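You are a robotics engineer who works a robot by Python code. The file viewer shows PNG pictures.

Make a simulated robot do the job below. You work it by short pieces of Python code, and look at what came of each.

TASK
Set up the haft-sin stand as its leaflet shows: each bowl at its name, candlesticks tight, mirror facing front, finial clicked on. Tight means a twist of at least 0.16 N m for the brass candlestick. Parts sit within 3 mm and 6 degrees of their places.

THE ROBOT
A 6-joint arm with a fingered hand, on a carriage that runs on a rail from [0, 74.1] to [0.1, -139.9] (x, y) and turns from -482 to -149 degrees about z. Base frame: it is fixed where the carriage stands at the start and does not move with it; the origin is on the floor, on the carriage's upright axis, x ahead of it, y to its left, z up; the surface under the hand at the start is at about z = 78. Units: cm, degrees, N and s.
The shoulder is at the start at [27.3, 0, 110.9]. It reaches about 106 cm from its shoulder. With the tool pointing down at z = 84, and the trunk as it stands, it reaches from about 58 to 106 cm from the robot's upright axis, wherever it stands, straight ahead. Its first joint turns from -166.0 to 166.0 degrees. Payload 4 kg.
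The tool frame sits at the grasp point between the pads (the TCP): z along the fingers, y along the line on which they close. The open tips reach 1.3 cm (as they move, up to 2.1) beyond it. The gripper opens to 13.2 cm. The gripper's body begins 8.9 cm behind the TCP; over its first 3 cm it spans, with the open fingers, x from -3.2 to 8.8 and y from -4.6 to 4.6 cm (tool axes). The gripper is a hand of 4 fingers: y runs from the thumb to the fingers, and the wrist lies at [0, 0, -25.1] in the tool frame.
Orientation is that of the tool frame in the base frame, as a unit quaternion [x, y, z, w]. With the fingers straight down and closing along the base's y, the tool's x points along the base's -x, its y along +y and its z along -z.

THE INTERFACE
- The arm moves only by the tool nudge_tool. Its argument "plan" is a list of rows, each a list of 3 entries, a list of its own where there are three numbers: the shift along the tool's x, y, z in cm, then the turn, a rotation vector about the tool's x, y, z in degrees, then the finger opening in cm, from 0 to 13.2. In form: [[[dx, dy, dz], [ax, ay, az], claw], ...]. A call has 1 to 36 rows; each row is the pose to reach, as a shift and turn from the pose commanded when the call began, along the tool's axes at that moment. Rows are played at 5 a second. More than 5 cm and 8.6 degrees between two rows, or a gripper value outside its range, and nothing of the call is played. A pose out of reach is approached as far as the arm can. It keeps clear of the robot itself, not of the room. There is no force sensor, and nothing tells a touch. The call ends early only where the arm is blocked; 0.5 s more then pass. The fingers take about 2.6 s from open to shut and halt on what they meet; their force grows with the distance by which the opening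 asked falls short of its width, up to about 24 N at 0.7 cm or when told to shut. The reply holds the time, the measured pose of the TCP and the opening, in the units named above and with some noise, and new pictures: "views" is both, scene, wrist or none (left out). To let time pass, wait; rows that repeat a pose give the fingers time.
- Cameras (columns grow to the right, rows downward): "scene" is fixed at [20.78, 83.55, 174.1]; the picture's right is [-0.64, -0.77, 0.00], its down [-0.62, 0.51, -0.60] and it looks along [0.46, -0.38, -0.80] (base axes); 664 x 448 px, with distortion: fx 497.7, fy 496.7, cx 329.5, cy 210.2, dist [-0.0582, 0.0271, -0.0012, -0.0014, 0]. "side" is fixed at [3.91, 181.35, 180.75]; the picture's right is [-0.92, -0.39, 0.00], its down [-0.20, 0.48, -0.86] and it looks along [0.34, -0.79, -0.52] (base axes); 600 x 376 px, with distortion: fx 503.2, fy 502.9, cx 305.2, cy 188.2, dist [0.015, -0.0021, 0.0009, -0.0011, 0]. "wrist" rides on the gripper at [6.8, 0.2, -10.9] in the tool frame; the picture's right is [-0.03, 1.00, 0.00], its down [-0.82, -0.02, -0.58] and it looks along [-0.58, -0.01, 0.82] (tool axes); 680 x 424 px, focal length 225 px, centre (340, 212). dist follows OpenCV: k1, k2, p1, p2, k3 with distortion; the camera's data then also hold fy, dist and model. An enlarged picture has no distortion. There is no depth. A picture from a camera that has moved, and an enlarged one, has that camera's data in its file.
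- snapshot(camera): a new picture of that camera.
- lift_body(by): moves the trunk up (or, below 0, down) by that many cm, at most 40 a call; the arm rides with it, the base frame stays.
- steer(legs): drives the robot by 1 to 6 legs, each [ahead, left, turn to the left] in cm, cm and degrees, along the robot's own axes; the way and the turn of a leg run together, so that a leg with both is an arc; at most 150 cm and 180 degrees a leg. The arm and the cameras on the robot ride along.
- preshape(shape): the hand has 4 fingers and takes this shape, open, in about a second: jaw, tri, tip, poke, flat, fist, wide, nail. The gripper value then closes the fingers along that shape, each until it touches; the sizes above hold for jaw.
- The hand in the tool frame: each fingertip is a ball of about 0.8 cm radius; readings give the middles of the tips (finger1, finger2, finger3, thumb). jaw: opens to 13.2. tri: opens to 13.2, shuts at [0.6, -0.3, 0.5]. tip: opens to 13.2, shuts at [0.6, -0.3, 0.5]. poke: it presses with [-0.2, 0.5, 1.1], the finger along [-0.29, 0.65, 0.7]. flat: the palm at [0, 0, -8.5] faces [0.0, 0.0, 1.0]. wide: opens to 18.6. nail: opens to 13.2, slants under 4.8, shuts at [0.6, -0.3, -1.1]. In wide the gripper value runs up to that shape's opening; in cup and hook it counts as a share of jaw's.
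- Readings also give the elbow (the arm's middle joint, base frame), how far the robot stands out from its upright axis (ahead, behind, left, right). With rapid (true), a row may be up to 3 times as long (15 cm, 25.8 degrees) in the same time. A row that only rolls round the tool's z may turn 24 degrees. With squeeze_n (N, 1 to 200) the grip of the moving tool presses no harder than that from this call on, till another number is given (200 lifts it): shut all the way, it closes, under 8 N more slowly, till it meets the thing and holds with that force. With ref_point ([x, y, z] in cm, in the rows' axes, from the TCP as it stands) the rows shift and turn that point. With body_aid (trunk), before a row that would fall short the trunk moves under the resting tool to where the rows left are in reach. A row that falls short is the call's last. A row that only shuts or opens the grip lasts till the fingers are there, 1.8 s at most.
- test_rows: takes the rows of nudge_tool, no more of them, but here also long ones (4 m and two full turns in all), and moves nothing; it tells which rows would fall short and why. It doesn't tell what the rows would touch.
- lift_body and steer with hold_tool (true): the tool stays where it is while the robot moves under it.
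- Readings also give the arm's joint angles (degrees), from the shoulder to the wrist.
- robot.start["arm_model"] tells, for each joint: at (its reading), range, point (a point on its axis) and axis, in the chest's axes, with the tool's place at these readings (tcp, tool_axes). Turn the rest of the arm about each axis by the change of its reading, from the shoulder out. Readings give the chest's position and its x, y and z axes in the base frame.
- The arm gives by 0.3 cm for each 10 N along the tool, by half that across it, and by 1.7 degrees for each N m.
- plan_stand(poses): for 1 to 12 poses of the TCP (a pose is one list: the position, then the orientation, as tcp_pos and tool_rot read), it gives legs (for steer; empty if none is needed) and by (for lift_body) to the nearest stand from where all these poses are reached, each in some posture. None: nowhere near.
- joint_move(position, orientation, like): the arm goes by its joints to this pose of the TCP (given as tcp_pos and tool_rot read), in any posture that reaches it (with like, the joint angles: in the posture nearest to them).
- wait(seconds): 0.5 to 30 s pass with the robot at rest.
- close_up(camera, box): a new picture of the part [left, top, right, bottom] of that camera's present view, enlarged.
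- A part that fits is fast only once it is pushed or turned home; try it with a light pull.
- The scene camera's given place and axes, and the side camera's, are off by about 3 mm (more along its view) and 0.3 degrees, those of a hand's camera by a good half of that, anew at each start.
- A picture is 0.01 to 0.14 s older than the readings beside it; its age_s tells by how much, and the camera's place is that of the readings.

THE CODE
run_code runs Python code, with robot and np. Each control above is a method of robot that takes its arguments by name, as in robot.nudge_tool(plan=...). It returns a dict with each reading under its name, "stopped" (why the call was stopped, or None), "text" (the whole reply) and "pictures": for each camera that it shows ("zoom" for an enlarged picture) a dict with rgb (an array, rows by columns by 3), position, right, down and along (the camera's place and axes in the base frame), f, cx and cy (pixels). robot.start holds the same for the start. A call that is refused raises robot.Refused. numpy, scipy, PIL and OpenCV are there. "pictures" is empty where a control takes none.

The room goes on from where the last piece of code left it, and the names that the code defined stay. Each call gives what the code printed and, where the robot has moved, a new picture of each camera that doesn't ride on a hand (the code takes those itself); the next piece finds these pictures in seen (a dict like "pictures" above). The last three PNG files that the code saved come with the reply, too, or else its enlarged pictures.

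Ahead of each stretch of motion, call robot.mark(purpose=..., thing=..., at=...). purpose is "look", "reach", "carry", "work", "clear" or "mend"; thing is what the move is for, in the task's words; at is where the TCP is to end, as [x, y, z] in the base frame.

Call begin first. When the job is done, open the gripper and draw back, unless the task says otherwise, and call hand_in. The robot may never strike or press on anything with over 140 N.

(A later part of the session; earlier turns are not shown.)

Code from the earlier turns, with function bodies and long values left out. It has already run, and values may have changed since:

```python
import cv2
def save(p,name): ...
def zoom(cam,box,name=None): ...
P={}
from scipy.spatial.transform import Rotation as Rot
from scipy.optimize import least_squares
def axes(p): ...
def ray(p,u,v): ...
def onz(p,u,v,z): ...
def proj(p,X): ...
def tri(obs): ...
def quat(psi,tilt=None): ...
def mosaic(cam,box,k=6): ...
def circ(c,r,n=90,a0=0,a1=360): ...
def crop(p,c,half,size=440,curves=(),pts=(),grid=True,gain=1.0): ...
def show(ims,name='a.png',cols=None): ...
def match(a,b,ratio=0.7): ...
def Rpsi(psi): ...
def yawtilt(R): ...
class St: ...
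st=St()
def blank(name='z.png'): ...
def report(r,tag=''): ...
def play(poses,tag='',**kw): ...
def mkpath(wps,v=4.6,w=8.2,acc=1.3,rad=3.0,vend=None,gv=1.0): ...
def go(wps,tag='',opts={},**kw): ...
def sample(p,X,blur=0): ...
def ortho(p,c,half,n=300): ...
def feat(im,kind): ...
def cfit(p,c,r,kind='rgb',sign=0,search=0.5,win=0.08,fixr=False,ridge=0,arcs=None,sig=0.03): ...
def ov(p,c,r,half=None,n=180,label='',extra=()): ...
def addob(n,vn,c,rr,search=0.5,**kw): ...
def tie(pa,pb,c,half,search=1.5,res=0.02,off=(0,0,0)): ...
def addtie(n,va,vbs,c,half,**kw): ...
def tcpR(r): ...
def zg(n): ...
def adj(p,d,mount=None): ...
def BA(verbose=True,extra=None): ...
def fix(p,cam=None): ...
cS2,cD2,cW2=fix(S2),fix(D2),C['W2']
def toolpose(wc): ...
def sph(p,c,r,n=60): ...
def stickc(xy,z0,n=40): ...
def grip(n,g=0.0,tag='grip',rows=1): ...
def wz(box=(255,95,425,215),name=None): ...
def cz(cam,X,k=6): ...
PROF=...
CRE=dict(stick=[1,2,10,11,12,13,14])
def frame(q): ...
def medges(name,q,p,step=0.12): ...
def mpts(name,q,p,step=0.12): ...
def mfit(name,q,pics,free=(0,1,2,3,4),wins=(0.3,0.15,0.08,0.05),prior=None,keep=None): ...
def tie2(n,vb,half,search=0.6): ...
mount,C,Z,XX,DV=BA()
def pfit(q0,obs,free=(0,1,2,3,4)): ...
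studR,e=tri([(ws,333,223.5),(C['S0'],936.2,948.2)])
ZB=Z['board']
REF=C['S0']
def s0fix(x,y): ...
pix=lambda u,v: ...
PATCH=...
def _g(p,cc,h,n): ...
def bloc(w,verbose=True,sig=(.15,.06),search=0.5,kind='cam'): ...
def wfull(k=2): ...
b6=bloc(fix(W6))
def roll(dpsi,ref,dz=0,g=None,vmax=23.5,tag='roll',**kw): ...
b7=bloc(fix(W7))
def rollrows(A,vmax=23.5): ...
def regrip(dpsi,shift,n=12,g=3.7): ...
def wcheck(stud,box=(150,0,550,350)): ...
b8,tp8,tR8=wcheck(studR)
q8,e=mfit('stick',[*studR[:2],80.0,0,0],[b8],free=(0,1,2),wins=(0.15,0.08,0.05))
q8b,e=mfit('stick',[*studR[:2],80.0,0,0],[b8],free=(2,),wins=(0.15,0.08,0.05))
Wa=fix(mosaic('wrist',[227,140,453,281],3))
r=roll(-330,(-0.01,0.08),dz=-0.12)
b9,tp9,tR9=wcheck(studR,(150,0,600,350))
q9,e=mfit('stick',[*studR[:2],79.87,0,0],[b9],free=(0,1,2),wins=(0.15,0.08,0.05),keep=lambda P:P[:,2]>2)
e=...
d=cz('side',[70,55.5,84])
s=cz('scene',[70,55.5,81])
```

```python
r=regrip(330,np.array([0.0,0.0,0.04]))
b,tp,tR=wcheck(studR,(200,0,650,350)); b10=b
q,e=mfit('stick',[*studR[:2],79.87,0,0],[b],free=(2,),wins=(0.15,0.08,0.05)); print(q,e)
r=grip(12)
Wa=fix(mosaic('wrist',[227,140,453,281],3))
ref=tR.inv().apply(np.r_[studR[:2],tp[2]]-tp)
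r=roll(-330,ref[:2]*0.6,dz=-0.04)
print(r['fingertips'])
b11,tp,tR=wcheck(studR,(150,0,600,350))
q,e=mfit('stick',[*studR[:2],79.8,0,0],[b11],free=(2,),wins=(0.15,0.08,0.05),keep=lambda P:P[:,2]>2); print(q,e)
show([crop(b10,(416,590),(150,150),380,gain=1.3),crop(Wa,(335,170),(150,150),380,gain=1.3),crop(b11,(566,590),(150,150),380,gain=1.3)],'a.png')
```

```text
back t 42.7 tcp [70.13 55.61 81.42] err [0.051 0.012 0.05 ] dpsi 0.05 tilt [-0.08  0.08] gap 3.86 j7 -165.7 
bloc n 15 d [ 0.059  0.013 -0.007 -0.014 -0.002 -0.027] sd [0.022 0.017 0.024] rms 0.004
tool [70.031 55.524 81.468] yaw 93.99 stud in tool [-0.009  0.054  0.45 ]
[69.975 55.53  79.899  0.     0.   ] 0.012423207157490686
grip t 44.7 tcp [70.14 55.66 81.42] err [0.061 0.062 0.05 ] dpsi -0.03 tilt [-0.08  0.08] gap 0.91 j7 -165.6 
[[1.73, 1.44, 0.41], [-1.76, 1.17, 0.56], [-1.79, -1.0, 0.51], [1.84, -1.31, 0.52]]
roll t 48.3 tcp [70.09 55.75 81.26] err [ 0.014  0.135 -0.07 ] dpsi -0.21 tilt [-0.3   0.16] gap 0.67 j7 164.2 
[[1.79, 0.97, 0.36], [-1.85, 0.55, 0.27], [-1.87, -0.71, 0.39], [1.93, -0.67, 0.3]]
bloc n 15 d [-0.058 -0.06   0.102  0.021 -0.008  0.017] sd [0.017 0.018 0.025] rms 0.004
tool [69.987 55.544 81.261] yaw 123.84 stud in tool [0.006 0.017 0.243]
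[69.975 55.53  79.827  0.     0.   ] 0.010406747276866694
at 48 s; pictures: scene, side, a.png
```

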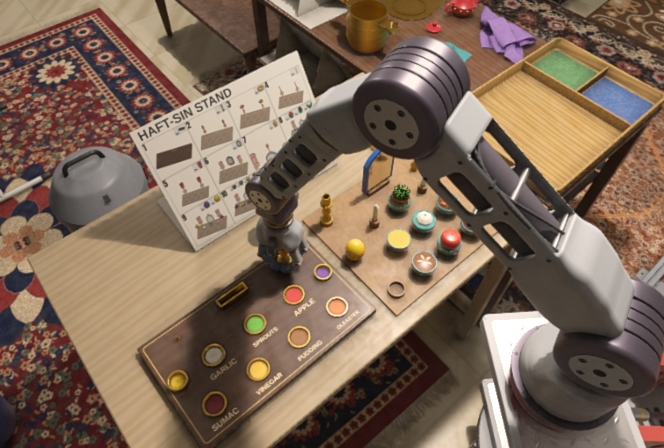

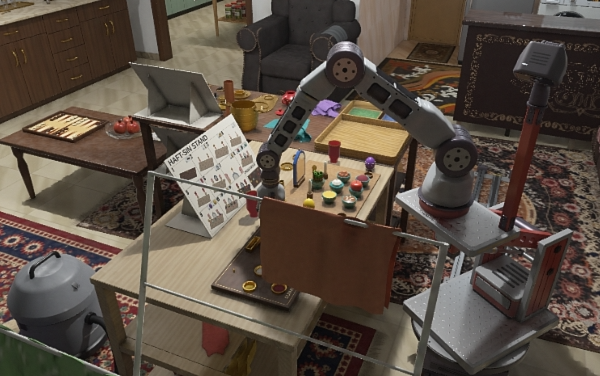

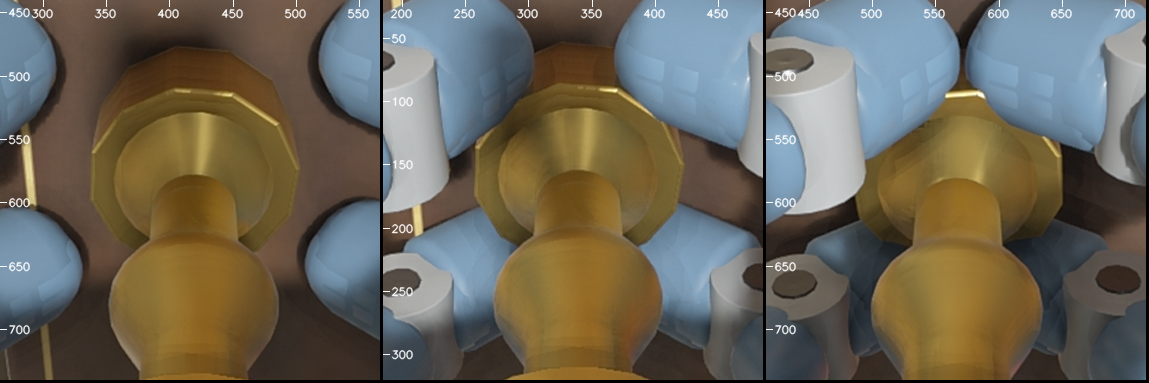

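```python
r=regrip(330,np.array([-0.02,0.0,0.04]))
b12,tp,tR=wcheck(studR,(200,0,650,350))
q,e=mfit('stick',[*studR[:2],79.8,0,0],[b12],free=(2,),wins=(0.15,0.08,0.05)); print(q,e)
r=grip(12)
Wa=fix(mosaic('wrist',[227,140,453,281],3))
r=roll(-330,(0,0),dz=-0.02)
print(r['fingertips'])
b13,tp,tR=wcheck(studR,(150,0,600,350))
q,e=mfit('stick',[*studR[:2],79.8,0,0],[b13],free=(2,),wins=(0.15,0.08,0.05),keep=lambda P:P[:,2]>2); print(q,e)
show([crop(b12,(416,590),(150,150),380,gain=1.3),crop(Wa,(335,170),(150,150),380,gain=1.3),crop(b13,(566,590),(150,150),380,gain=1.3)],'a.png')
```

```text
back t 52.9 tcp [70.16 55.68 81.42] err [0.104 0.065 0.05 ] dpsi -0.03 tilt [0.32 0.01] gap 3.82 j7 -165.4 
bloc n 14 d [ 0.003 -0.025  0.055 -0.009  0.001  0.034] sd [0.023 0.017 0.025] rms 0.004
tool [70.002 55.591 81.466] yaw 94.00 stud in tool [0.06  0.033 0.447]
[69.975 55.53  79.819  0.     0.   ] 0.012678856895194449
grip t 54.8 tcp [70.12 55.68 81.42] err [0.064 0.065 0.05 ] dpsi -0.19 tilt [0.16 0.17] gap 0.89 j7 -165.2 
[[1.83, 1.28, 0.53], [-1.83, 1.02, 0.55], [-1.83, -1.0, 0.45], [1.89, -1.33, 0.51]]
roll t 58.5 tcp [70.21 55.74 81.45] err [0.154 0.125 0.1  ] dpsi 4.92 tilt [0.3  0.36] gap 0.3 j7 159.1 
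[[1.8, 0.44, 0.36], [-1.71, 0.44, 0.46], [-1.78, -0.74, 0.49], [2.02, -1.01, 0.56]]
bloc n 0 d [0. 0. 0. 0. 0. 0.] sd [0.15 0.15 0.15] rms 0.000
tool [70.13  55.688 81.408] yaw 128.85 stud in tool [0.026 0.223 0.388]
[69.975 55.53  79.733  0.     0.   ] 0.009788670057147172
at 61 s; pictures: scene, side, a.png
```

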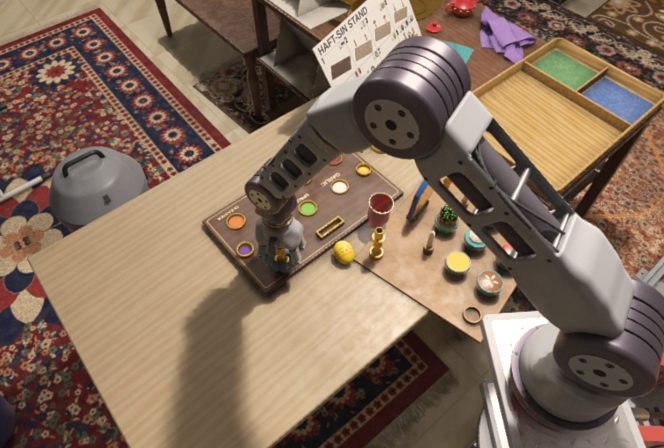

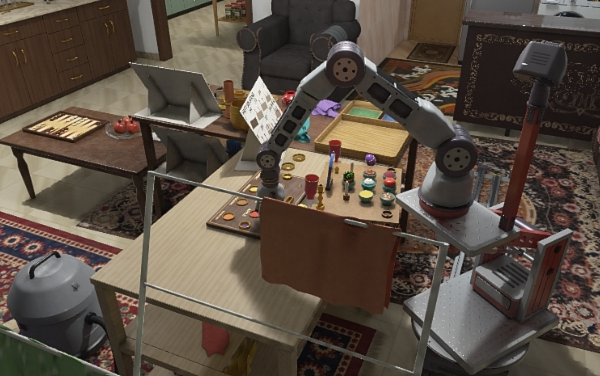

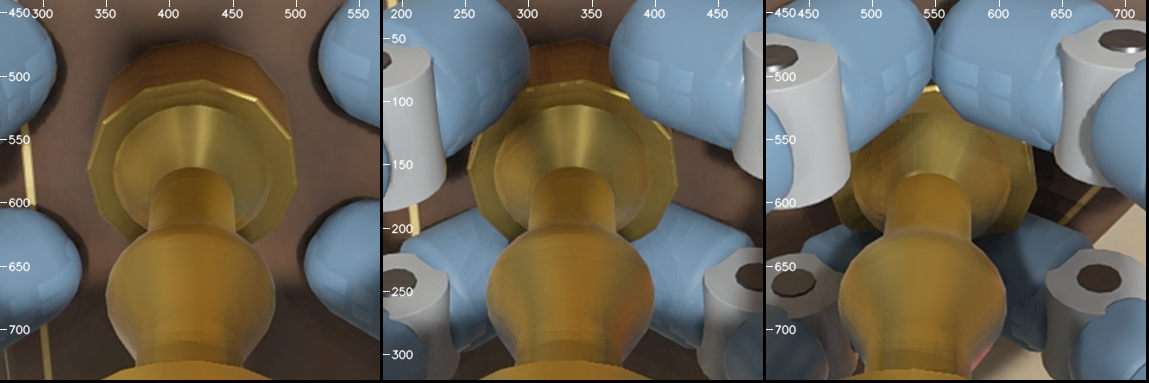

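```python
S14=mosaic('scene',[190,0,545,345],3); D14=mosaic('side',[190,60,430,260],4)
save(S14,'a.png'); save(D14,'b.png')
w=robot.snapshot(camera='wrist')['pictures']['wrist']; save(w,'c.png')
print(st.last['text'])
```

```text
clock: 58.5
tcp_pos: [70.21, 55.74, 81.45]
tool_rot: [0.902, -0.431, 0.001, -0.004]
finger_gap: 0.3
shape: jaw
fingertips: [[1.8, 0.44, 0.36], [-1.71, 0.44, 0.46], [-1.78, -0.74, 0.49], [2.02, -1.01, 0.56]]
joint angles: [34.9, 47.4, 0.0, 101.6, 0.4, 30.7, 159.1]
elbow: [48.31, 48.6, 137.13]
joints allow a turn about the tool's z of: [0.0, -330.0]
trunk travel left (down, up): [-42.5, 20.3]
robot x, y, heading: [-0.09, 15.8, 53.3]
stands out: [80.2, 151.1, 59.0, 117.1]
chest position: [16.32, 37.61, 110.87]
chest axes: [[0.5963, 0.8027, -0.0001], [-0.8027, 0.5963, 0.0], [0.0001, 0.0001, 1.0]]
at 61 s; pictures: a.png, b.png, c.png
```

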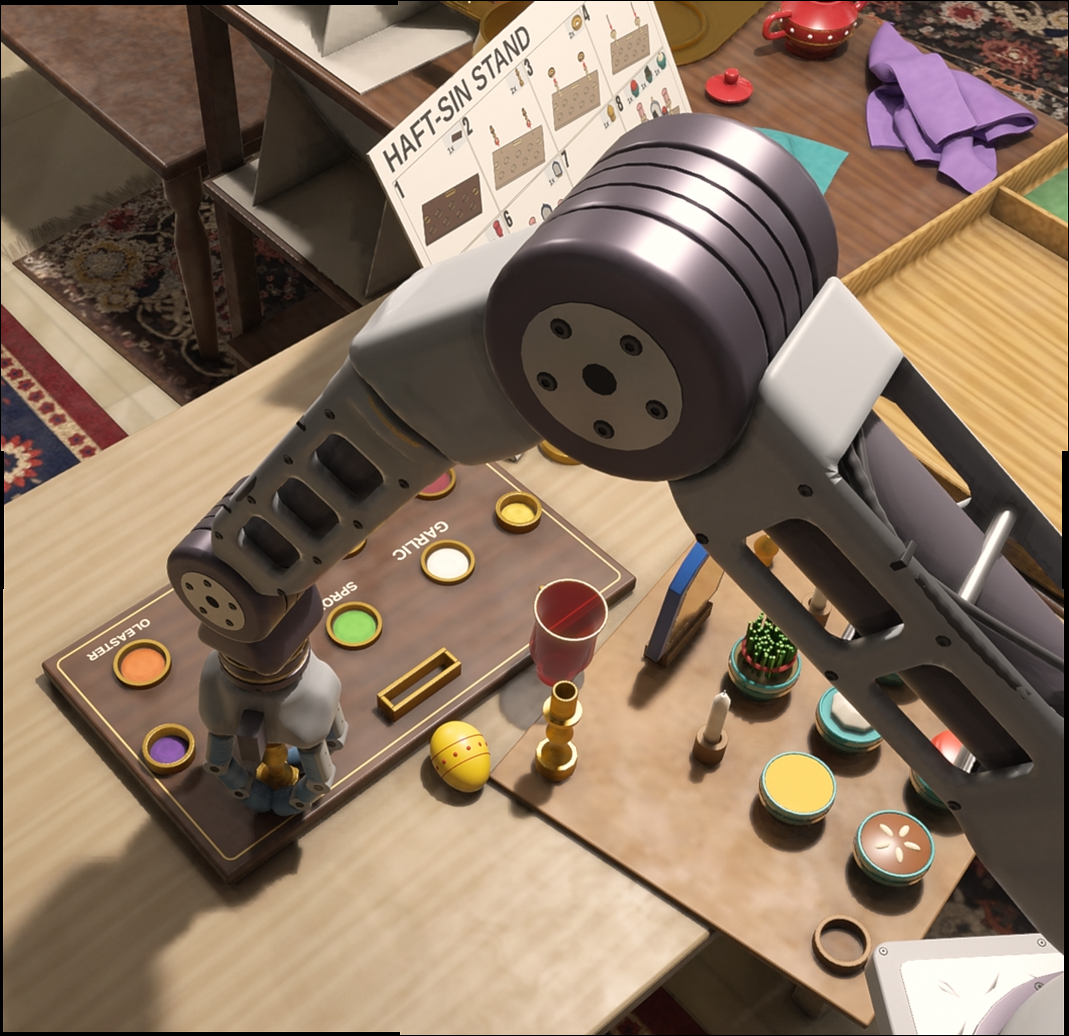

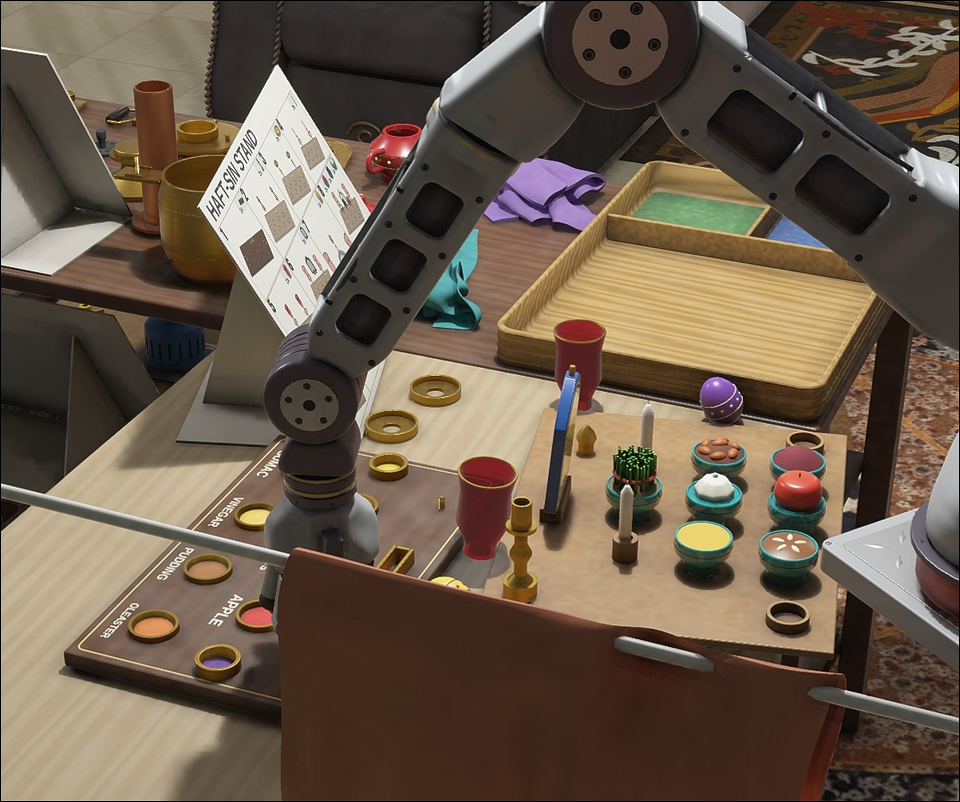

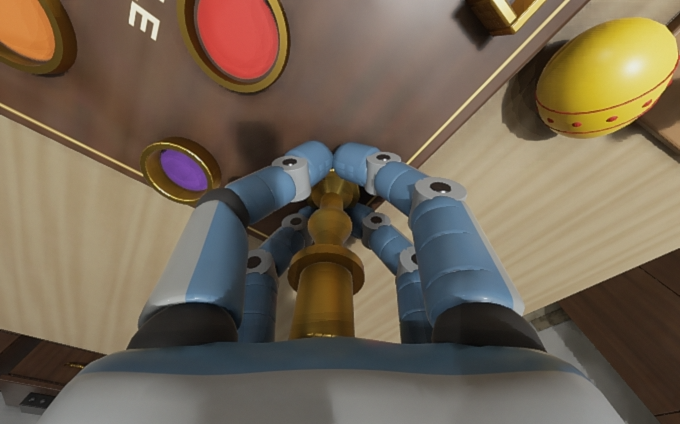

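```python
cS,cD=fix(S14),fix(D14); ZT=77.96
S0c,D0c=C['S0'],C['D0']
print('board corners',[onz(cS,u,v,ZB).round(1).tolist() for u,v in [(43,665),(232,876),(635,577)]],'side',[onz(cD,u,v,ZB).round(1).tolist() for u,v in [(65,653),(490,476)]])
print('mat now',[onz(cS,u,v,78.76).round(1).tolist() for u,v in [(491,776),(866,1022)]],[onz(cD,u,v,78.76).round(1).tolist() for u,v in [(544,408),(847,435),(834,653)]])
g0=lambda p:adj(p,DV['S0'])
s0=g0(P['s0'])
print('mat before',[onz(g0(p),u,v,78.76).round(1).tolist() for p,u,v in [(P['s1'],317,157),(P['s2'],13,288)]],[onz(D0c,u,v,78.76).round(1).tolist() for u,v in [(652,209),(1084,296)]],onz(s0,393,309,78.76))
print('table',[onz(s0,u,v,ZT).round(1).tolist() for u,v in [(34,258),(359,76),(542,204)]],[onz(D0c,u,v,ZT).round(1).tolist() for u,v in [(308,93),(1163,258)]],onz(cS,708,931,ZT))
print('leaflet before: feet',[onz(s0,u,v,ZT).round(1).tolist() for u,v in [(198,248),(337,168),(170,213)]],onz(D0c,69,680,ZT),onz(D0c,409,337,ZT))
print('leaflet now: top L',*tri([(cS,367,153),(cD,198,207)]),'base LB',onz(cD,177,441,ZT),'base L edge',onz(cD,275,444,ZT),'foot?',onz(cS,516,460,ZT),'RF foot',onz(cD,392,350,ZT))
print('egg',*tri([(cS,461,756),(cD,446,600)]),onz(cS,461,756,80.1))
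print('shadeB',*tri([(cS,570,610),(cD,487,471)]),'stickB',*tri([(cS,565,691),(cD,522,502)]))
print('shadeA',onz(cD,580,329,86.73),'purple',onz(cD,721,399,80.6),'rings',onz(cD,435,386,78.94),onz(cD,392,422,78.94))
print('plate corner',*tri([(cS,874,945),(cD,823,541)]))
show([crop(cS,(500,500),(110,90),500),crop(cD,(330,430),(170,110),500)],'a.png')
```

```text
board corners [[91.1, 63.7, 79.7], [66.5, 62.9, 79.7], [67.5, 21.6, 79.7]] side [[91.2, 63.9, 79.7], [68.9, 21.5, 79.7]]
mat now [[61.3, 42.9, 78.8], [30.6, 36.2, 78.8]] [[69.7, 4.4, 78.8], [38.6, -2.5, 78.8], [30.3, 36.4, 78.8]]
mat before [[77.2, 5.3, 78.8], [77.2, 45.1, 78.8]] [[77.2, 5.5, 78.8], [45.4, 5.5, 78.8]] [45.877 44.81  78.76 ]
table [[108.6, 99.5, 78.0], [109.2, -2.4, 78.0], [42.5, -4.0, 78.0]] [[109.6, -3.0, 78.0], [42.1, -3.2, 78.0]] [42.185 39.149 77.96 ]
leaflet before: feet [[86.6, 68.8, 78.0], [84.6, 27.6, 78.0], [99.9, 68.9, 78.0]] [86.286 68.684 77.96 ] [85.758 27.248 77.96 ]
leaflet now: top L [ 98.821  23.79  104.393] [0.054 0.054] base LB [102.767  24.74   77.96 ] base L edge [93.089 21.301 77.96 ] foot? [84.705 19.1   77.96 ] RF foot [90.971 -3.132 77.96 ]
egg [63.698 43.98  80.071] [0.216 0.216] [63.45  43.995 80.1  ]
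shadeB [64.791 32.284 87.024] [0.028 0.028] stickB [59.009 38.317 88.412] [0.032 0.032]
shadeA [67.362  0.394 86.73 ] purple [52.093 -1.593 80.6  ] rings [82.242  4.655 78.94 ] [83.138 13.837 78.94 ]
plate corner [32.127 37.865 90.691] [0.091 0.091]
at 61 s; pictures: a.png
```

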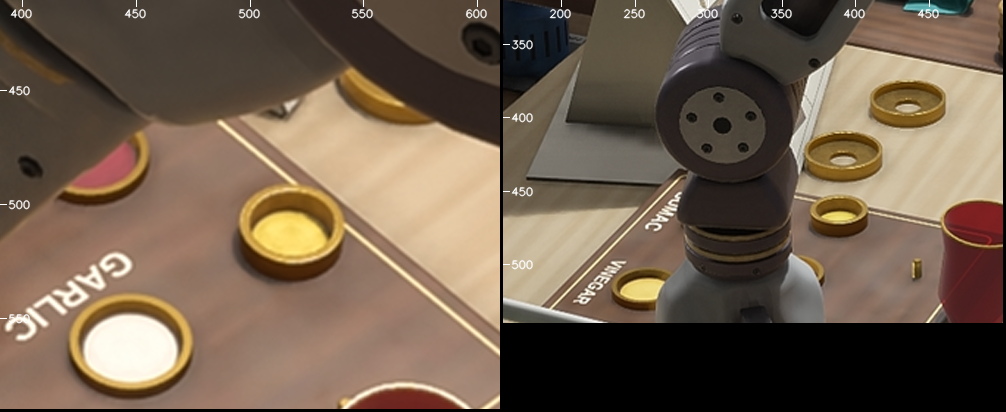

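```python
def slowroll(dpsi,vmax,tag='roll'):
    return roll(dpsi,(0,0),vmax=vmax,tag=tag)
robot.mark(purpose='mend',thing='stand base turned out of place',at=[70.0,55.55,81.4])
r=slowroll(35,4.0)
S15=mosaic('scene',[190,100,440,300],3); cS=fix(S15); save(S15,'a.png'); print(r['fingertips'])
```

```text
roll t 63.0 tcp [70.29 55.63 81.31] err [ 0.234  0.015 -0.04 ] dpsi -1.37 tilt [0.04 0.22] gap 0.12 j7 130.4 
[[1.77, 0.74, 0.39], [-1.8, -0.19, 0.14], [-1.78, -0.91, 0.53], [2.11, -0.38, 0.24]]
at 63 s; pictures: scene, side, a.png
```

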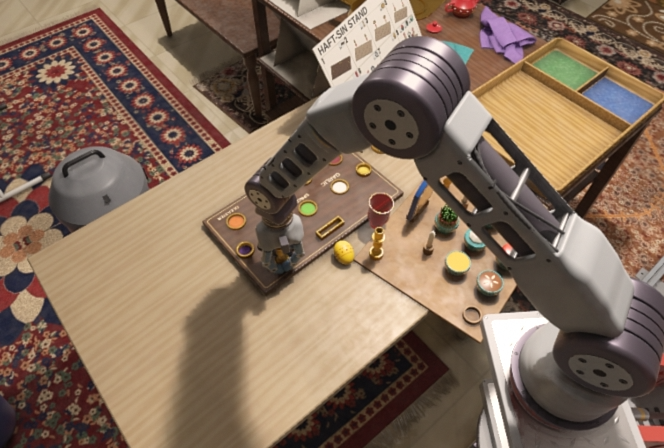

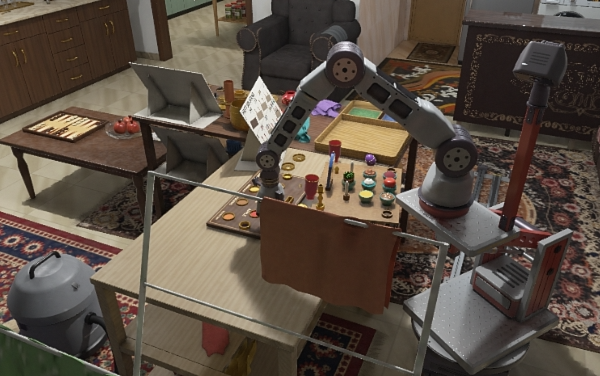

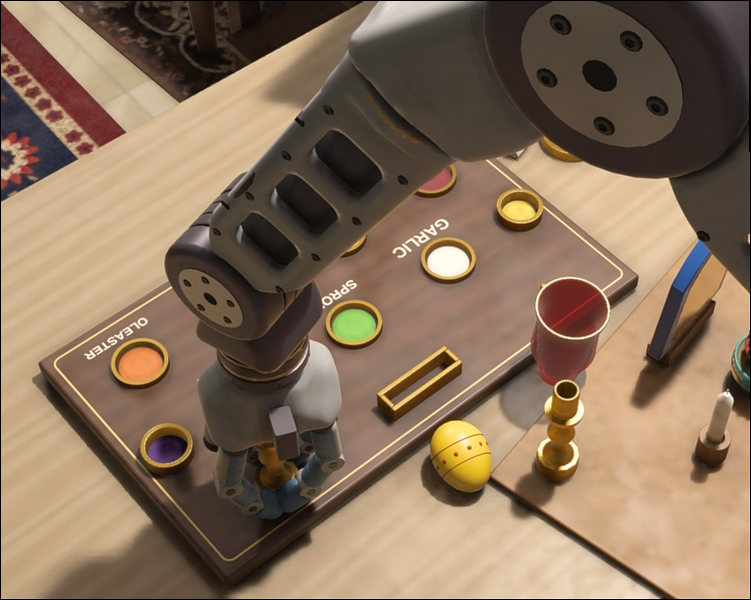

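```python
b15=fix(mosaic('wrist',[227,140,453,281],4))
def topv(p,c,half=2.2,n=400,gain=1.4):
    im=ortho(p,c,half,n); im=(255*(im/255.)**(1/gain)).astype(np.uint8).copy()
    for a in np.radians(np.arange(0,360,30)):
        cv2.line(im,(int(n/2+0.46*n*np.cos(a)),int(n/2+0.46*n*np.sin(a))),(int(n/2+0.5*n*np.cos(a)),int(n/2+0.5*n*np.sin(a))),(0,255,0),1)
    return im
t13=toolpose(b13)[0]; t15=toolpose(b15)[0]
show([topv(b13,[t13[0]-0.1,t13[1]-0.1,81.12]),topv(b15,[t15[0]-0.1,t15[1]-0.05,81.12]),crop(b15,(450,250),(330,250),520,gain=1.3)],'a.png')
```

```text
at 63 s; pictures: a.png
```

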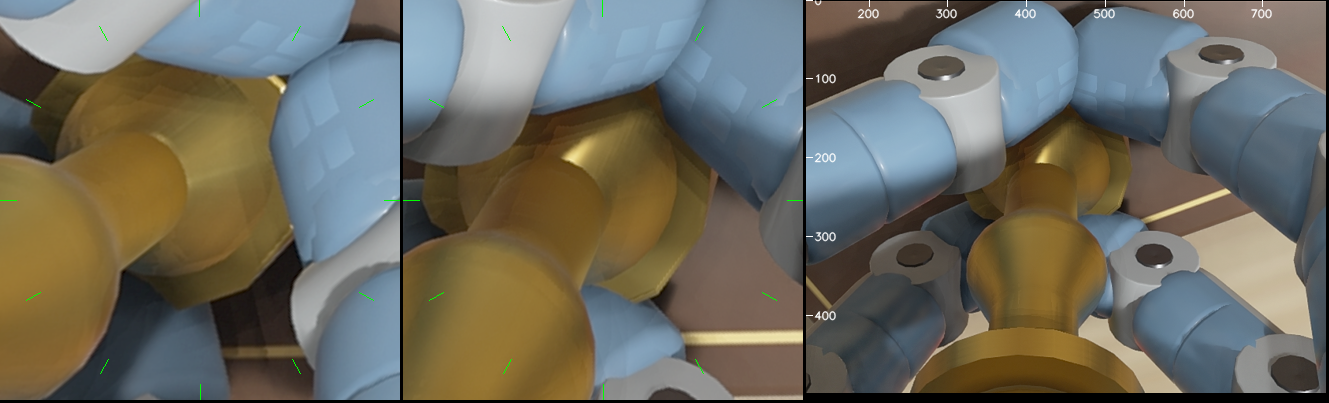

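```python
def polyscore(p,c,N,R,ph,sig=0.02):
    a=np.radians(ph+np.arange(N+1)*360/N); Vx=np.stack([R*np.cos(a),R*np.sin(a),0*a],1); t=np.linspace(0.1,0.9,9)[None,:,None]
    E=(Vx[:-1,None]*(1-t)+Vx[1:,None]*t); n=(Vx[:-1]+Vx[1:]); n/=np.linalg.norm(n,axis=1)[:,None]
    A=sample(p,c+E+n[:,None]*0.04).astype(float); B=sample(p,c+E-n[:,None]*0.04).astype(float)
    gold=lambda I:(I[...,0]+I[...,1]-2*I[...,2])/(I.sum(-1)+20)
    return np.clip(gold(B)-gold(A),0,0.25).sum()
def polyfit(p,c,N=12,R=1.6,s=0.25):
    best=(-1,)
    for dx in np.arange(-s,s+.01,0.04):
        for dy in np.arange(-s,s+.01,0.04):
            for ph in np.arange(0,360/N,2.):
                v=polyscore(p,np.array(c)+[dx,dy,0],N,R,ph)
                if v>best[0]: best=(v,dx,dy,ph)
    return best
show([topv(b12,[69.97,55.53,81.2]),topv(b8,[69.97,55.53,81.37]),topv(cW2,[73.12,9.12,80.17])],'a.png')
for N in (10,11,12):
    print(N,np.round(polyfit(b12,[69.97,55.53,81.15],N,1.6,0.12),2),np.round(polyfit(b13,[70.13,55.75,81.1],N,1.6,0.3),2),np.round(polyfit(b15,[70.25,55.75,81.1],N,1.6,0.3),2))
```

```text
10 [ 8.48  0.    0.08 22.  ] [ 6.58  0.22  0.26 26.  ] [ 5.96 -0.02  0.3   4.  ]
11 [9.81 0.   0.08 0.  ] [ 7.2   0.18  0.3  14.  ] [ 6.48  0.1   0.26 20.  ]
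12 [11.8   0.    0.08 26.  ] [7.74 0.22 0.3  2.  ] [7.17 0.1  0.26 6.  ]
at 63 s; pictures: a.png
```

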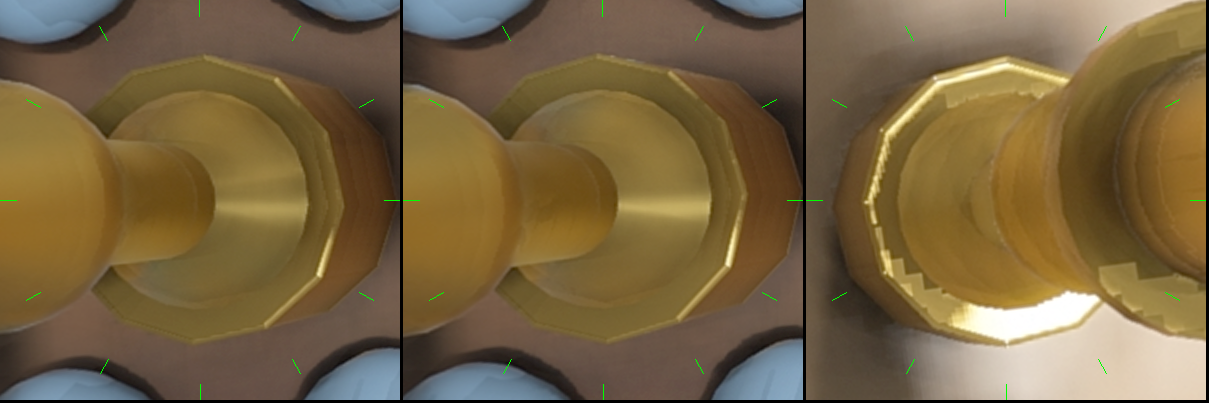

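```python
r=slowroll(25,4.0)
S16=mosaic('scene',[190,100,440,300],3); cS=fix(S16); print(r['fingertips'])
b16=fix(mosaic('wrist',[227,140,453,281],4)); t16=toolpose(b16)[0]
show([crop(cS,(375,300),(375,300),600),topv(b16,[t16[0],t16[1],81.12])],'a.png')
```

```text
roll t 64.9 tcp [70.23 55.65 81.25] err [ 0.174  0.035 -0.1  ] dpsi -0.91 tilt [-0.    0.11] gap 0.12 j7 105.0 
[[1.77, 0.74, 0.39], [-1.8, -0.19, 0.14], [-1.81, -0.9, 0.46], [2.13, -0.37, 0.35]]
at 65 s; pictures: scene, side, a.png
```

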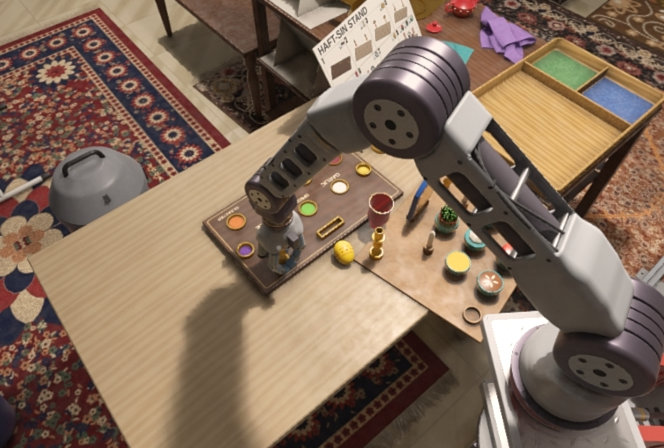

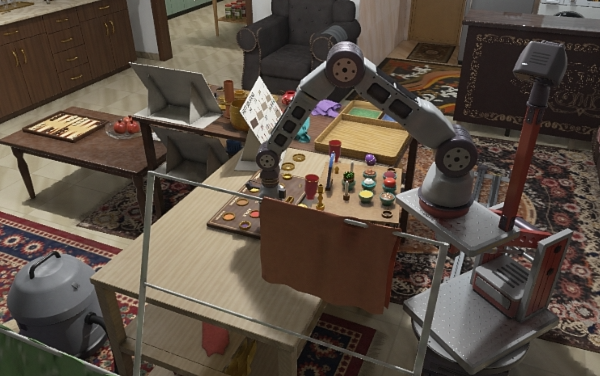

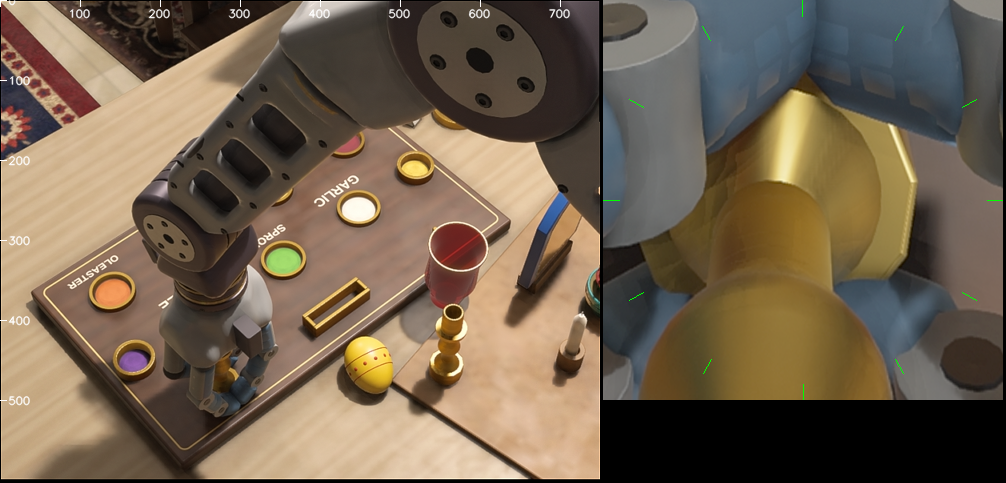

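```python
def lag():
    ps,_=yawtilt(Rot.from_quat(st.last['tool_rot'])); w=fix(dict(robot.snapshot(camera='wrist')['pictures']['wrist'],cam='wrist')); p2,_=yawtilt(toolpose(w)[1])
    f=lambda a:((a-st.psi)+180)%360-180
    return f(ps),f(p2)
def facet():
    b=fix(mosaic('wrist',[227,140,453,281],3)); t=toolpose(b)[0]; return b,t
robot.mark(purpose='work',thing='first brass candlestick',at=[70.0,55.55,81.4])
print(lag()); ims=[topv(b16,[t16[0],t16[1],81.12],n=300)]
for dps in(-14,-6,-5,-4):
    r=slowroll(dps,4.0); L=lag(); print('  lag',np.round(L,2),r['fingertips']); b,t=facet(); ims.append(topv(b,[t[0],t[1],81.12],n=300))
    if np.mean(L)>0.55: break
show(ims,'a.png')
```

```text
(np.float64(-0.9067794128307582), np.float64(-0.8208067175956444))
roll t 66.4 tcp [70.31 55.6  81.31] err [ 0.254 -0.015 -0.04 ] dpsi 0.02 tilt [-0.11  0.01] gap 0.12 j7 118.4 
  lag [ 0.02 -0.16] [[1.74, 0.61, 0.4], [-1.83, -0.04, 0.22], [-1.81, -0.9, 0.46], [2.1, -0.51, 0.32]]
roll t 67.1 tcp [70.28 55.61 81.31] err [ 0.224 -0.005 -0.04 ] dpsi 0.02 tilt [-0.23  0.03] gap 0.13 j7 124.1 
  lag [0.02 0.14] [[1.74, 0.61, 0.4], [-1.83, -0.04, 0.22], [-1.81, -0.9, 0.46], [2.1, -0.51, 0.32]]
roll t 67.8 tcp [70.15 55.63 81.21] err [ 0.094  0.015 -0.14 ] dpsi 0.38 tilt [-0.09  0.13] gap 0.13 j7 128.6 
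  lag [0.38 0.4 ] [[1.74, 0.61, 0.4], [-1.83, -0.04, 0.22], [-1.81, -0.9, 0.46], [2.1, -0.51, 0.32]]
roll t 69.1 tcp [70.14 55.65 81.21] err [ 0.084  0.035 -0.14 ] dpsi 0.29 tilt [-0.14 -0.09] gap 0.13 j7 133.0 
  lag [0.29 0.35] [[1.74, 0.61, 0.4], [-1.83, -0.04, 0.22], [-1.81, -0.9, 0.46], [2.1, -0.51, 0.32]]
at 69 s; pictures: scene, side, a.png
```

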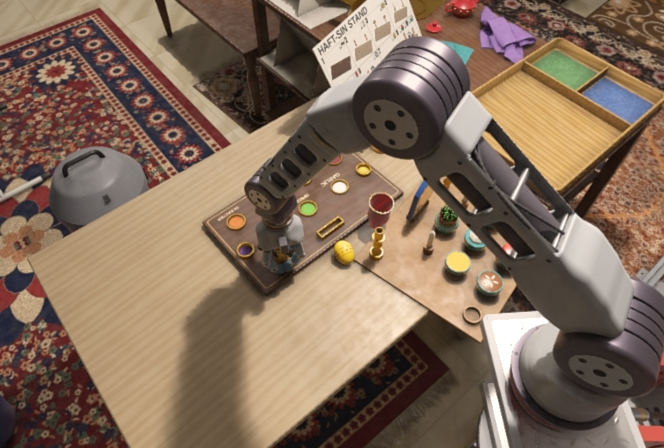

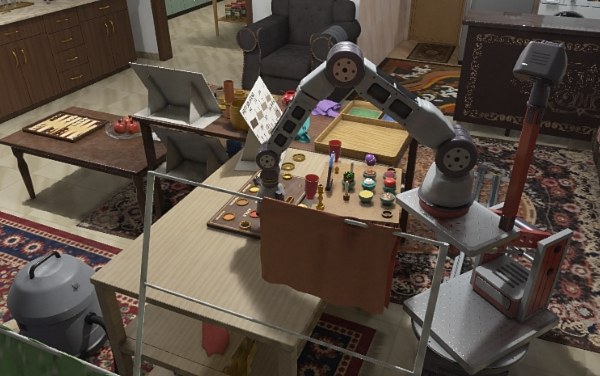

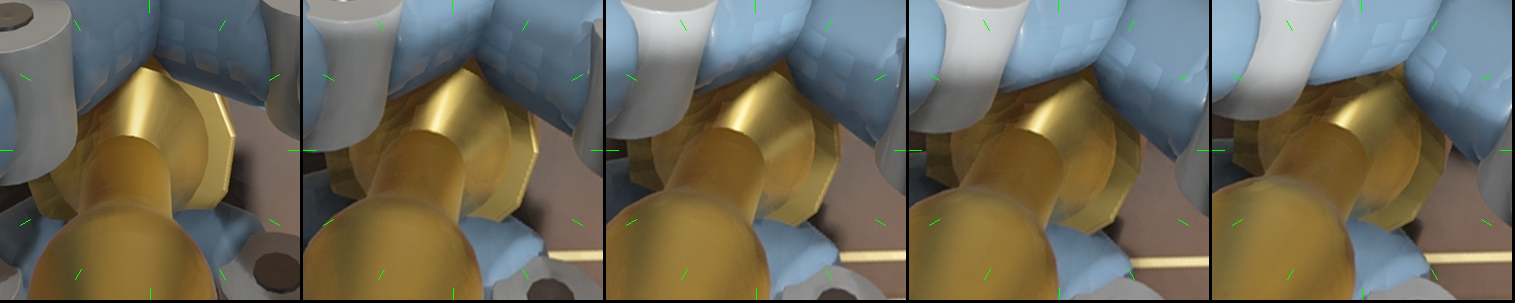

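```python
ims=[]
for dps in(-5,-4,-4,-3,-3,-3):
    r=slowroll(dps,4.0); L=lag(); print('  lag',np.round(L,2),r['fingertips']); b,t=facet(); ims.append(topv(b,[t[0],t[1],81.12],n=240))
    if np.mean(L)>0.8: break
show(ims,'a.png')
```

```text
roll t 70.3 tcp [70.12 55.68 81.22] err [ 0.064  0.065 -0.13 ] dpsi 0.57 tilt [-0.25 -0.05] gap 0.13 j7 137.7 
  lag [0.57 0.56] [[1.74, 0.61, 0.4], [-1.83, -0.04, 0.22], [-1.81, -0.9, 0.46], [2.1, -0.51, 0.32]]
roll t 71.2 tcp [70.1  55.68 81.22] err [ 0.044  0.065 -0.13 ] dpsi 0.54 tilt [0.03 0.11] gap 0.16 j7 141.7 
  lag [0.54 0.49] [[1.74, 0.61, 0.4], [-1.83, -0.04, 0.22], [-1.81, -0.9, 0.46], [2.05, -0.6, 0.31]]
roll t 71.9 tcp [70.29 55.72 81.29] err [ 0.234  0.105 -0.06 ] dpsi 1.64 tilt [0.04 0.11] gap 0.2 j7 145.0 
  lag [1.64 1.65] [[1.8, 0.47, 0.4], [-1.82, 0.02, 0.26], [-1.72, -0.77, 0.5], [2.05, -0.6, 0.31]]
at 72 s; pictures: scene, side, a.png
```

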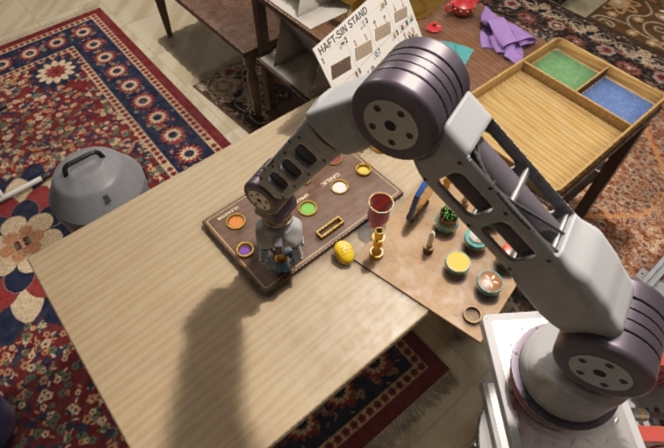

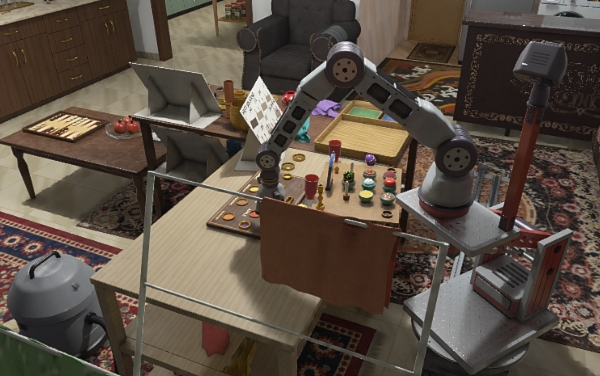

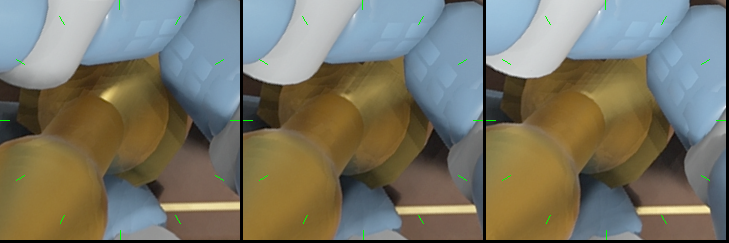

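```python
def Rz(a): return Rot.from_euler('z',a,degrees=True)
SR=np.array([69.972,55.526,0])
def b2w(T,X): return Rz(T[2]).apply(np.array(X,float)-SR)+[T[0],T[1],0]
def inboard(p,T):
    q=dict(p); Ri=Rz(-T[2]); q['position']=Ri.apply(p['position']-np.array([T[0],T[1],0]))+SR
    for k in('right','down','along'): q[k]=Ri.apply(p[k])
    return q
def bpose(p,T,searches=(1.5,0.5),verbose=True):
    T=np.array(T,float); H,W=p['rgb'].shape[:2]
    for se in searches:
        w=inboard(p,T); obs=[]
        for c,h in PATCH:
            if (c-w['position'])@w['along']<2: continue
            uv=proj(w,c+np.array([[h,h,0],[-h,h,0],[h,-h,0],[-h,-h,0]])*1.3)
            if uv.min()<0 or uv[:,0].max()>W or uv[:,1].max()>H: continue
            cc,qq=tie(REF,w,c,h,search=se)
            if qq<0.8 or not np.isfinite(cc).all(): continue
            A=_g(REF,c,h,int(2*h/0.02)+1); gi,gj=np.gradient(A); TT=np.array([[(gi*gi).sum(),(gi*gj).sum()],[(gi*gj).sum(),(gj*gj).sum()]]); ev,U=np.linalg.eigh(TT)
            obs.append((c,b2w(T,cc),(U*np.where(ev/ev[1]>0.15,1,0)).T))
        T0=T.copy()
        f=lambda x:np.concatenate([Wm@Rz(-x[2]).apply(b2w(x,c)-X)[:2] for c,X,Wm in obs]+[(x-T0)*0.003])
        s=least_squares(f,T,loss='cauchy',f_scale=se/6); T=s.x
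    if verbose: print('board',T.round(2),'n',len(obs),'med %.3f'%np.percentile(np.abs(s.fun),80))
    return T
BC=np.array([pix(892,39),pix(59,58),pix(70,549),pix(904,530)]); print(BC)
RINGS={}; ims=[]
for n,(u,v),z,rr in [('yellow',(121,268),80.85,1.78),('garlic',(282,269),80.3,2.06),('sprouts',(483,264),80.3,2.06),('apple',(684,259),80.3,2.06),('purple',(848,251),80.85,1.78),('sumac',(185,431),80.3,2.06),('vinegar',(386,427),80.3,2.06),('pudding',(587,422),80.3,2.06),('oleaster',(788,418),80.3,2.06)]:
    c=onz(REF,*proj(REF,pix(u,v)),z); cc,r_,e=cfit(REF,c,rr,kind='lum',ridge=0.3,search=0.15); RINGS[n]=cc; print(n,cc,round(r_,2),round(e,3)); ims.append(ov(REF,cc,r_,n=120,label=n))
show(ims,'b.png')
robot.mark(purpose='clear',thing='first brass candlestick',at=[70.0,55.55,94])
r=play([(st.p,st.psi,4.2)],'open')
r=go([(70.03,55.58,94,None,4.6)],'up')
S17=fix(mosaic('scene',[190,100,440,300],4)); TB=bpose(S17,[70,55.5,-180.1]); print(b2w(TB,RINGS['yellow']))
```

```text
[[73.586 48.276 79.741]
 [72.828 89.972 79.741]
 [48.214 89.491 79.741]
 [49.005 47.759 79.741]]
yellow [61.772 86.785 80.85 ] 1.74 0.024
garlic [61.95  78.888 80.3  ] 2.07 0.006
sprouts [62.141 68.89  80.3  ] 2.07 0.004
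apple [62.315 58.89  80.3  ] 2.07 0.001
purple [62.42  50.901 80.85 ] 1.77 0.005
sumac [53.872 83.755 80.3  ] 2.07 0.003
vinegar [54.049 73.747 80.3  ] 2.07 0.004
pudding [54.234 63.741 80.3  ] 2.07 0.001
oleaster [54.413 53.745 80.3  ] 2.07 0.003
open t 73.9 tcp [70.05 55.48 81.33] err [-0.006 -0.135 -0.02 ] dpsi 0.19 tilt [ 0.03 -0.25] gap 4.31 j7 146.8 
up t 75.4 tcp [69.88 55.51 94.15] err [-0.15 -0.07  0.15] dpsi 0.19 tilt [ 0.07 -0.15] gap 4.56 j7 146.6 
board [  70.39   55.88 -179.87] n 46 med 0.009
[78.658 24.635 80.85 ]
at 76 s; pictures: scene, side, b.png
```

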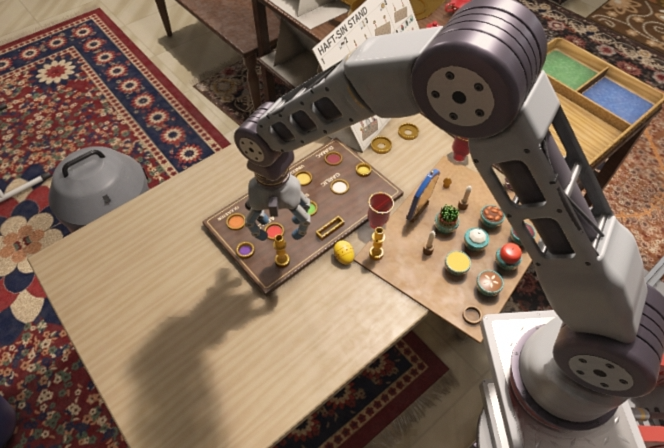

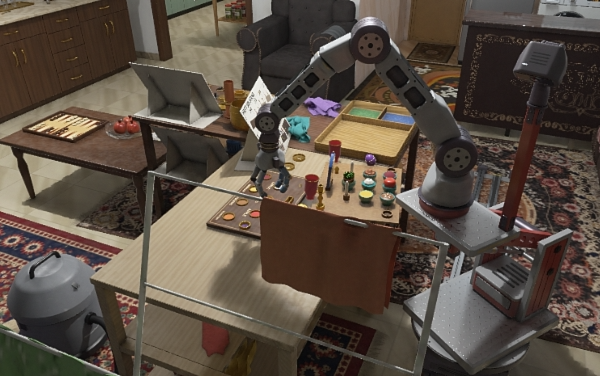

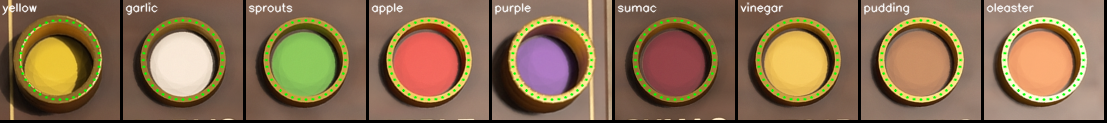

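```python
S18=fix(mosaic('scene',[310,0,545,345],4)); D18=fix(mosaic('side',[225,70,410,230],5))
show([crop(S18,(330,560),(330,330),620),crop(S18,(480,1000),(460,380),620)],'a.png')
show([crop(D18,(460,400),(460,400),900)],'b.png')
```

```text
at 76 s; pictures: a.png, b.png
```

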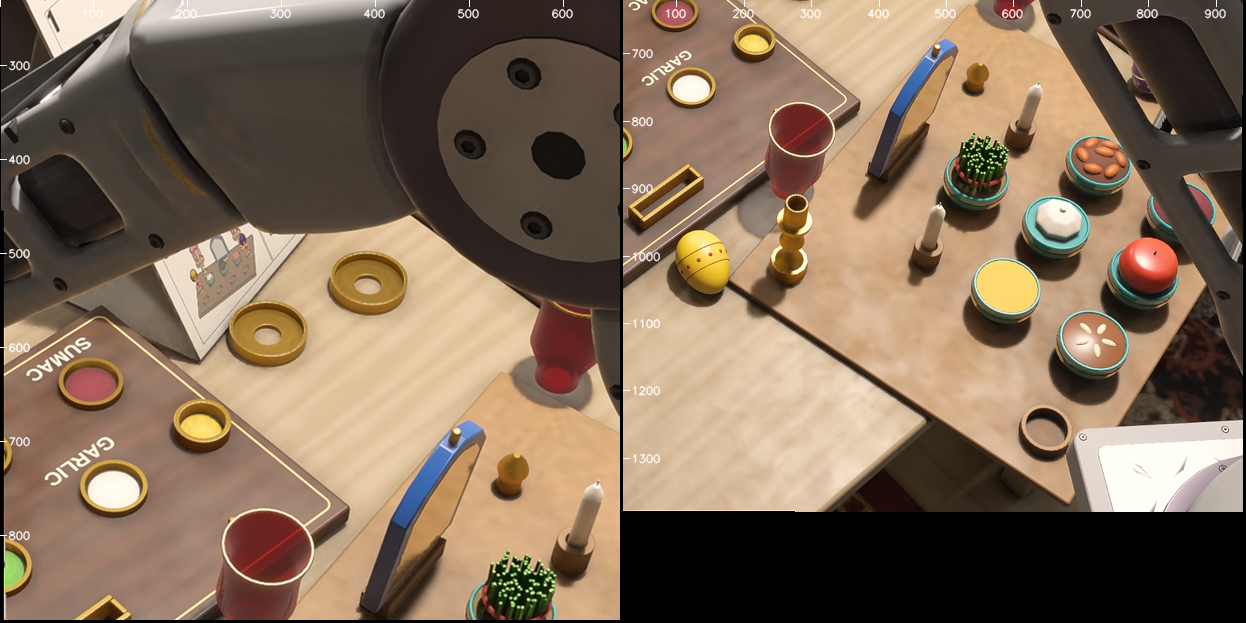

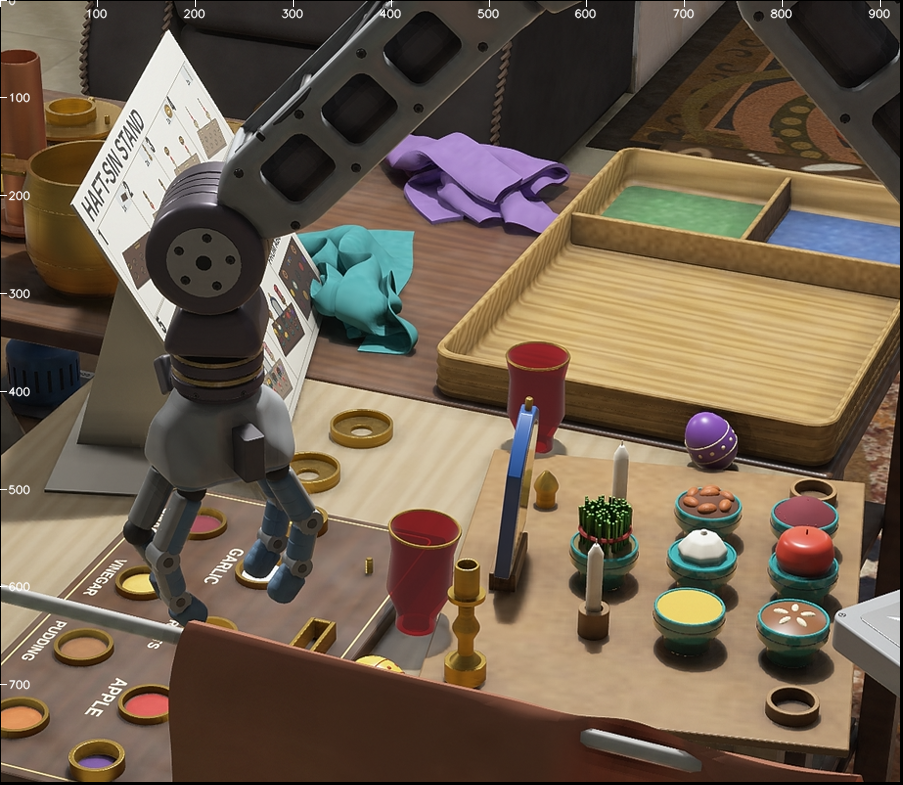

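```python
PROF['shade']=[(0,0),(0,1.5),(1.3,1.5),(3.2,2.52),(5,2.52),(7.2,2.42),(8.75,2.75),(8.85,2.6),(8.84,0)]; CRE['shade']=[1,6]
qa=[*XX['shadeA'][:2],77.96,0,0]
dz=cz('side',[64.8,32.3,82]); sz=cz('scene',[64.8,32.3,82])
qb,e=mfit('shade',[64.8,32.3,78.2,0,0],[dz,sz],wins=(0.4,0.2,0.1,0.06)); print(qb,e)
show([crop(D0c,[*qa[:2],82.4],(60,85),480,curves=[mpts('shade',qa,D0c,0.3)]),crop(dz,[64.8,32.3,82.4],(75,105),480,curves=[mpts('shade',qb,dz,0.3)]),crop(sz,[64.8,32.3,82.4],(110,150),480,curves=[mpts('shade',qb,sz,0.3)])],'a.png')
```

```text
[65.337 32.536 78.262 -3.496 -2.211] 0.009686592182257606
at 76 s; pictures: a.png
```

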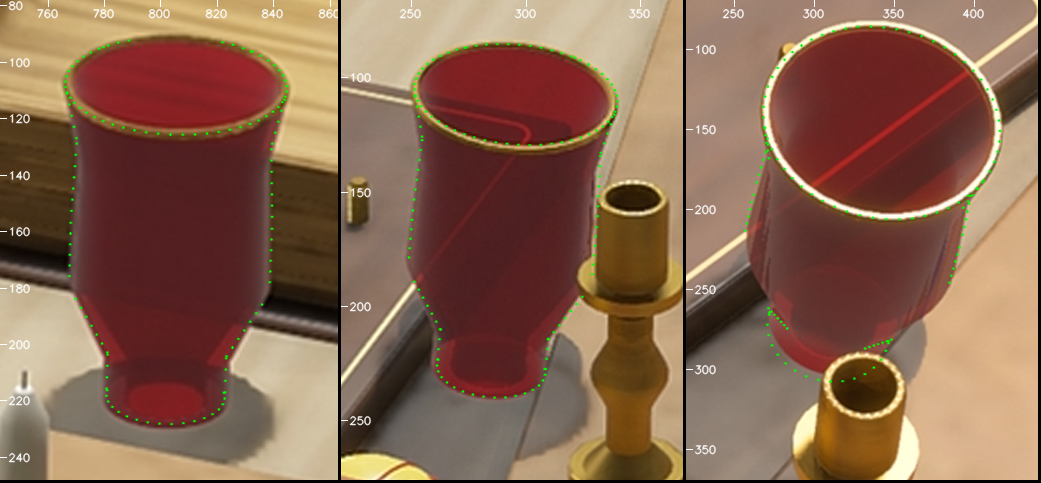

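```python
robot.mark(purpose='mend',thing='stand base turned out of place',at=[78.66,24.7,81.2])
r=robot.steer(legs=[[18.2,36.3,-53.3]]); print(r['text']); st.last=r
w=wfull(2); 
tp,tR=toolpose(w); print(tp,yawtilt(tR))
save(w,'a.png')
```

```text
clock: 78.4
tcp_pos: [74.23, 24.4, 94.13]
tool_rot: [-0.705, 0.709, 0.0, -0.001]
finger_gap: 4.56
shape: jaw
fingertips: [[1.73, 2.94, 0.5], [-1.81, 3.07, 0.57], [-1.79, -3.07, 0.5], [1.83, -2.99, 0.47]]
joint angles: [34.9, 34.8, 0.0, 101.1, -0.3, 44.0, 146.6]
elbow: [50.15, 40.74, 143.43]
trunk travel left (down, up): [-42.5, 20.3]
robot x, y, heading: [0.31, 55.38, 0.9]
stands out: [80.4, 30.0, 41.8, 218.6]
chest position: [27.23, 56.0, 110.95]
chest axes: [[0.9998, 0.0179, 0.0], [-0.0179, 0.9998, 0.0], [0.0, 0.0, 1.0]]
[74.096 24.204 94.069] (np.float64(89.71829120143278), array([ 0.014, -0.182]))
at 78 s; pictures: scene, side, a.png
```

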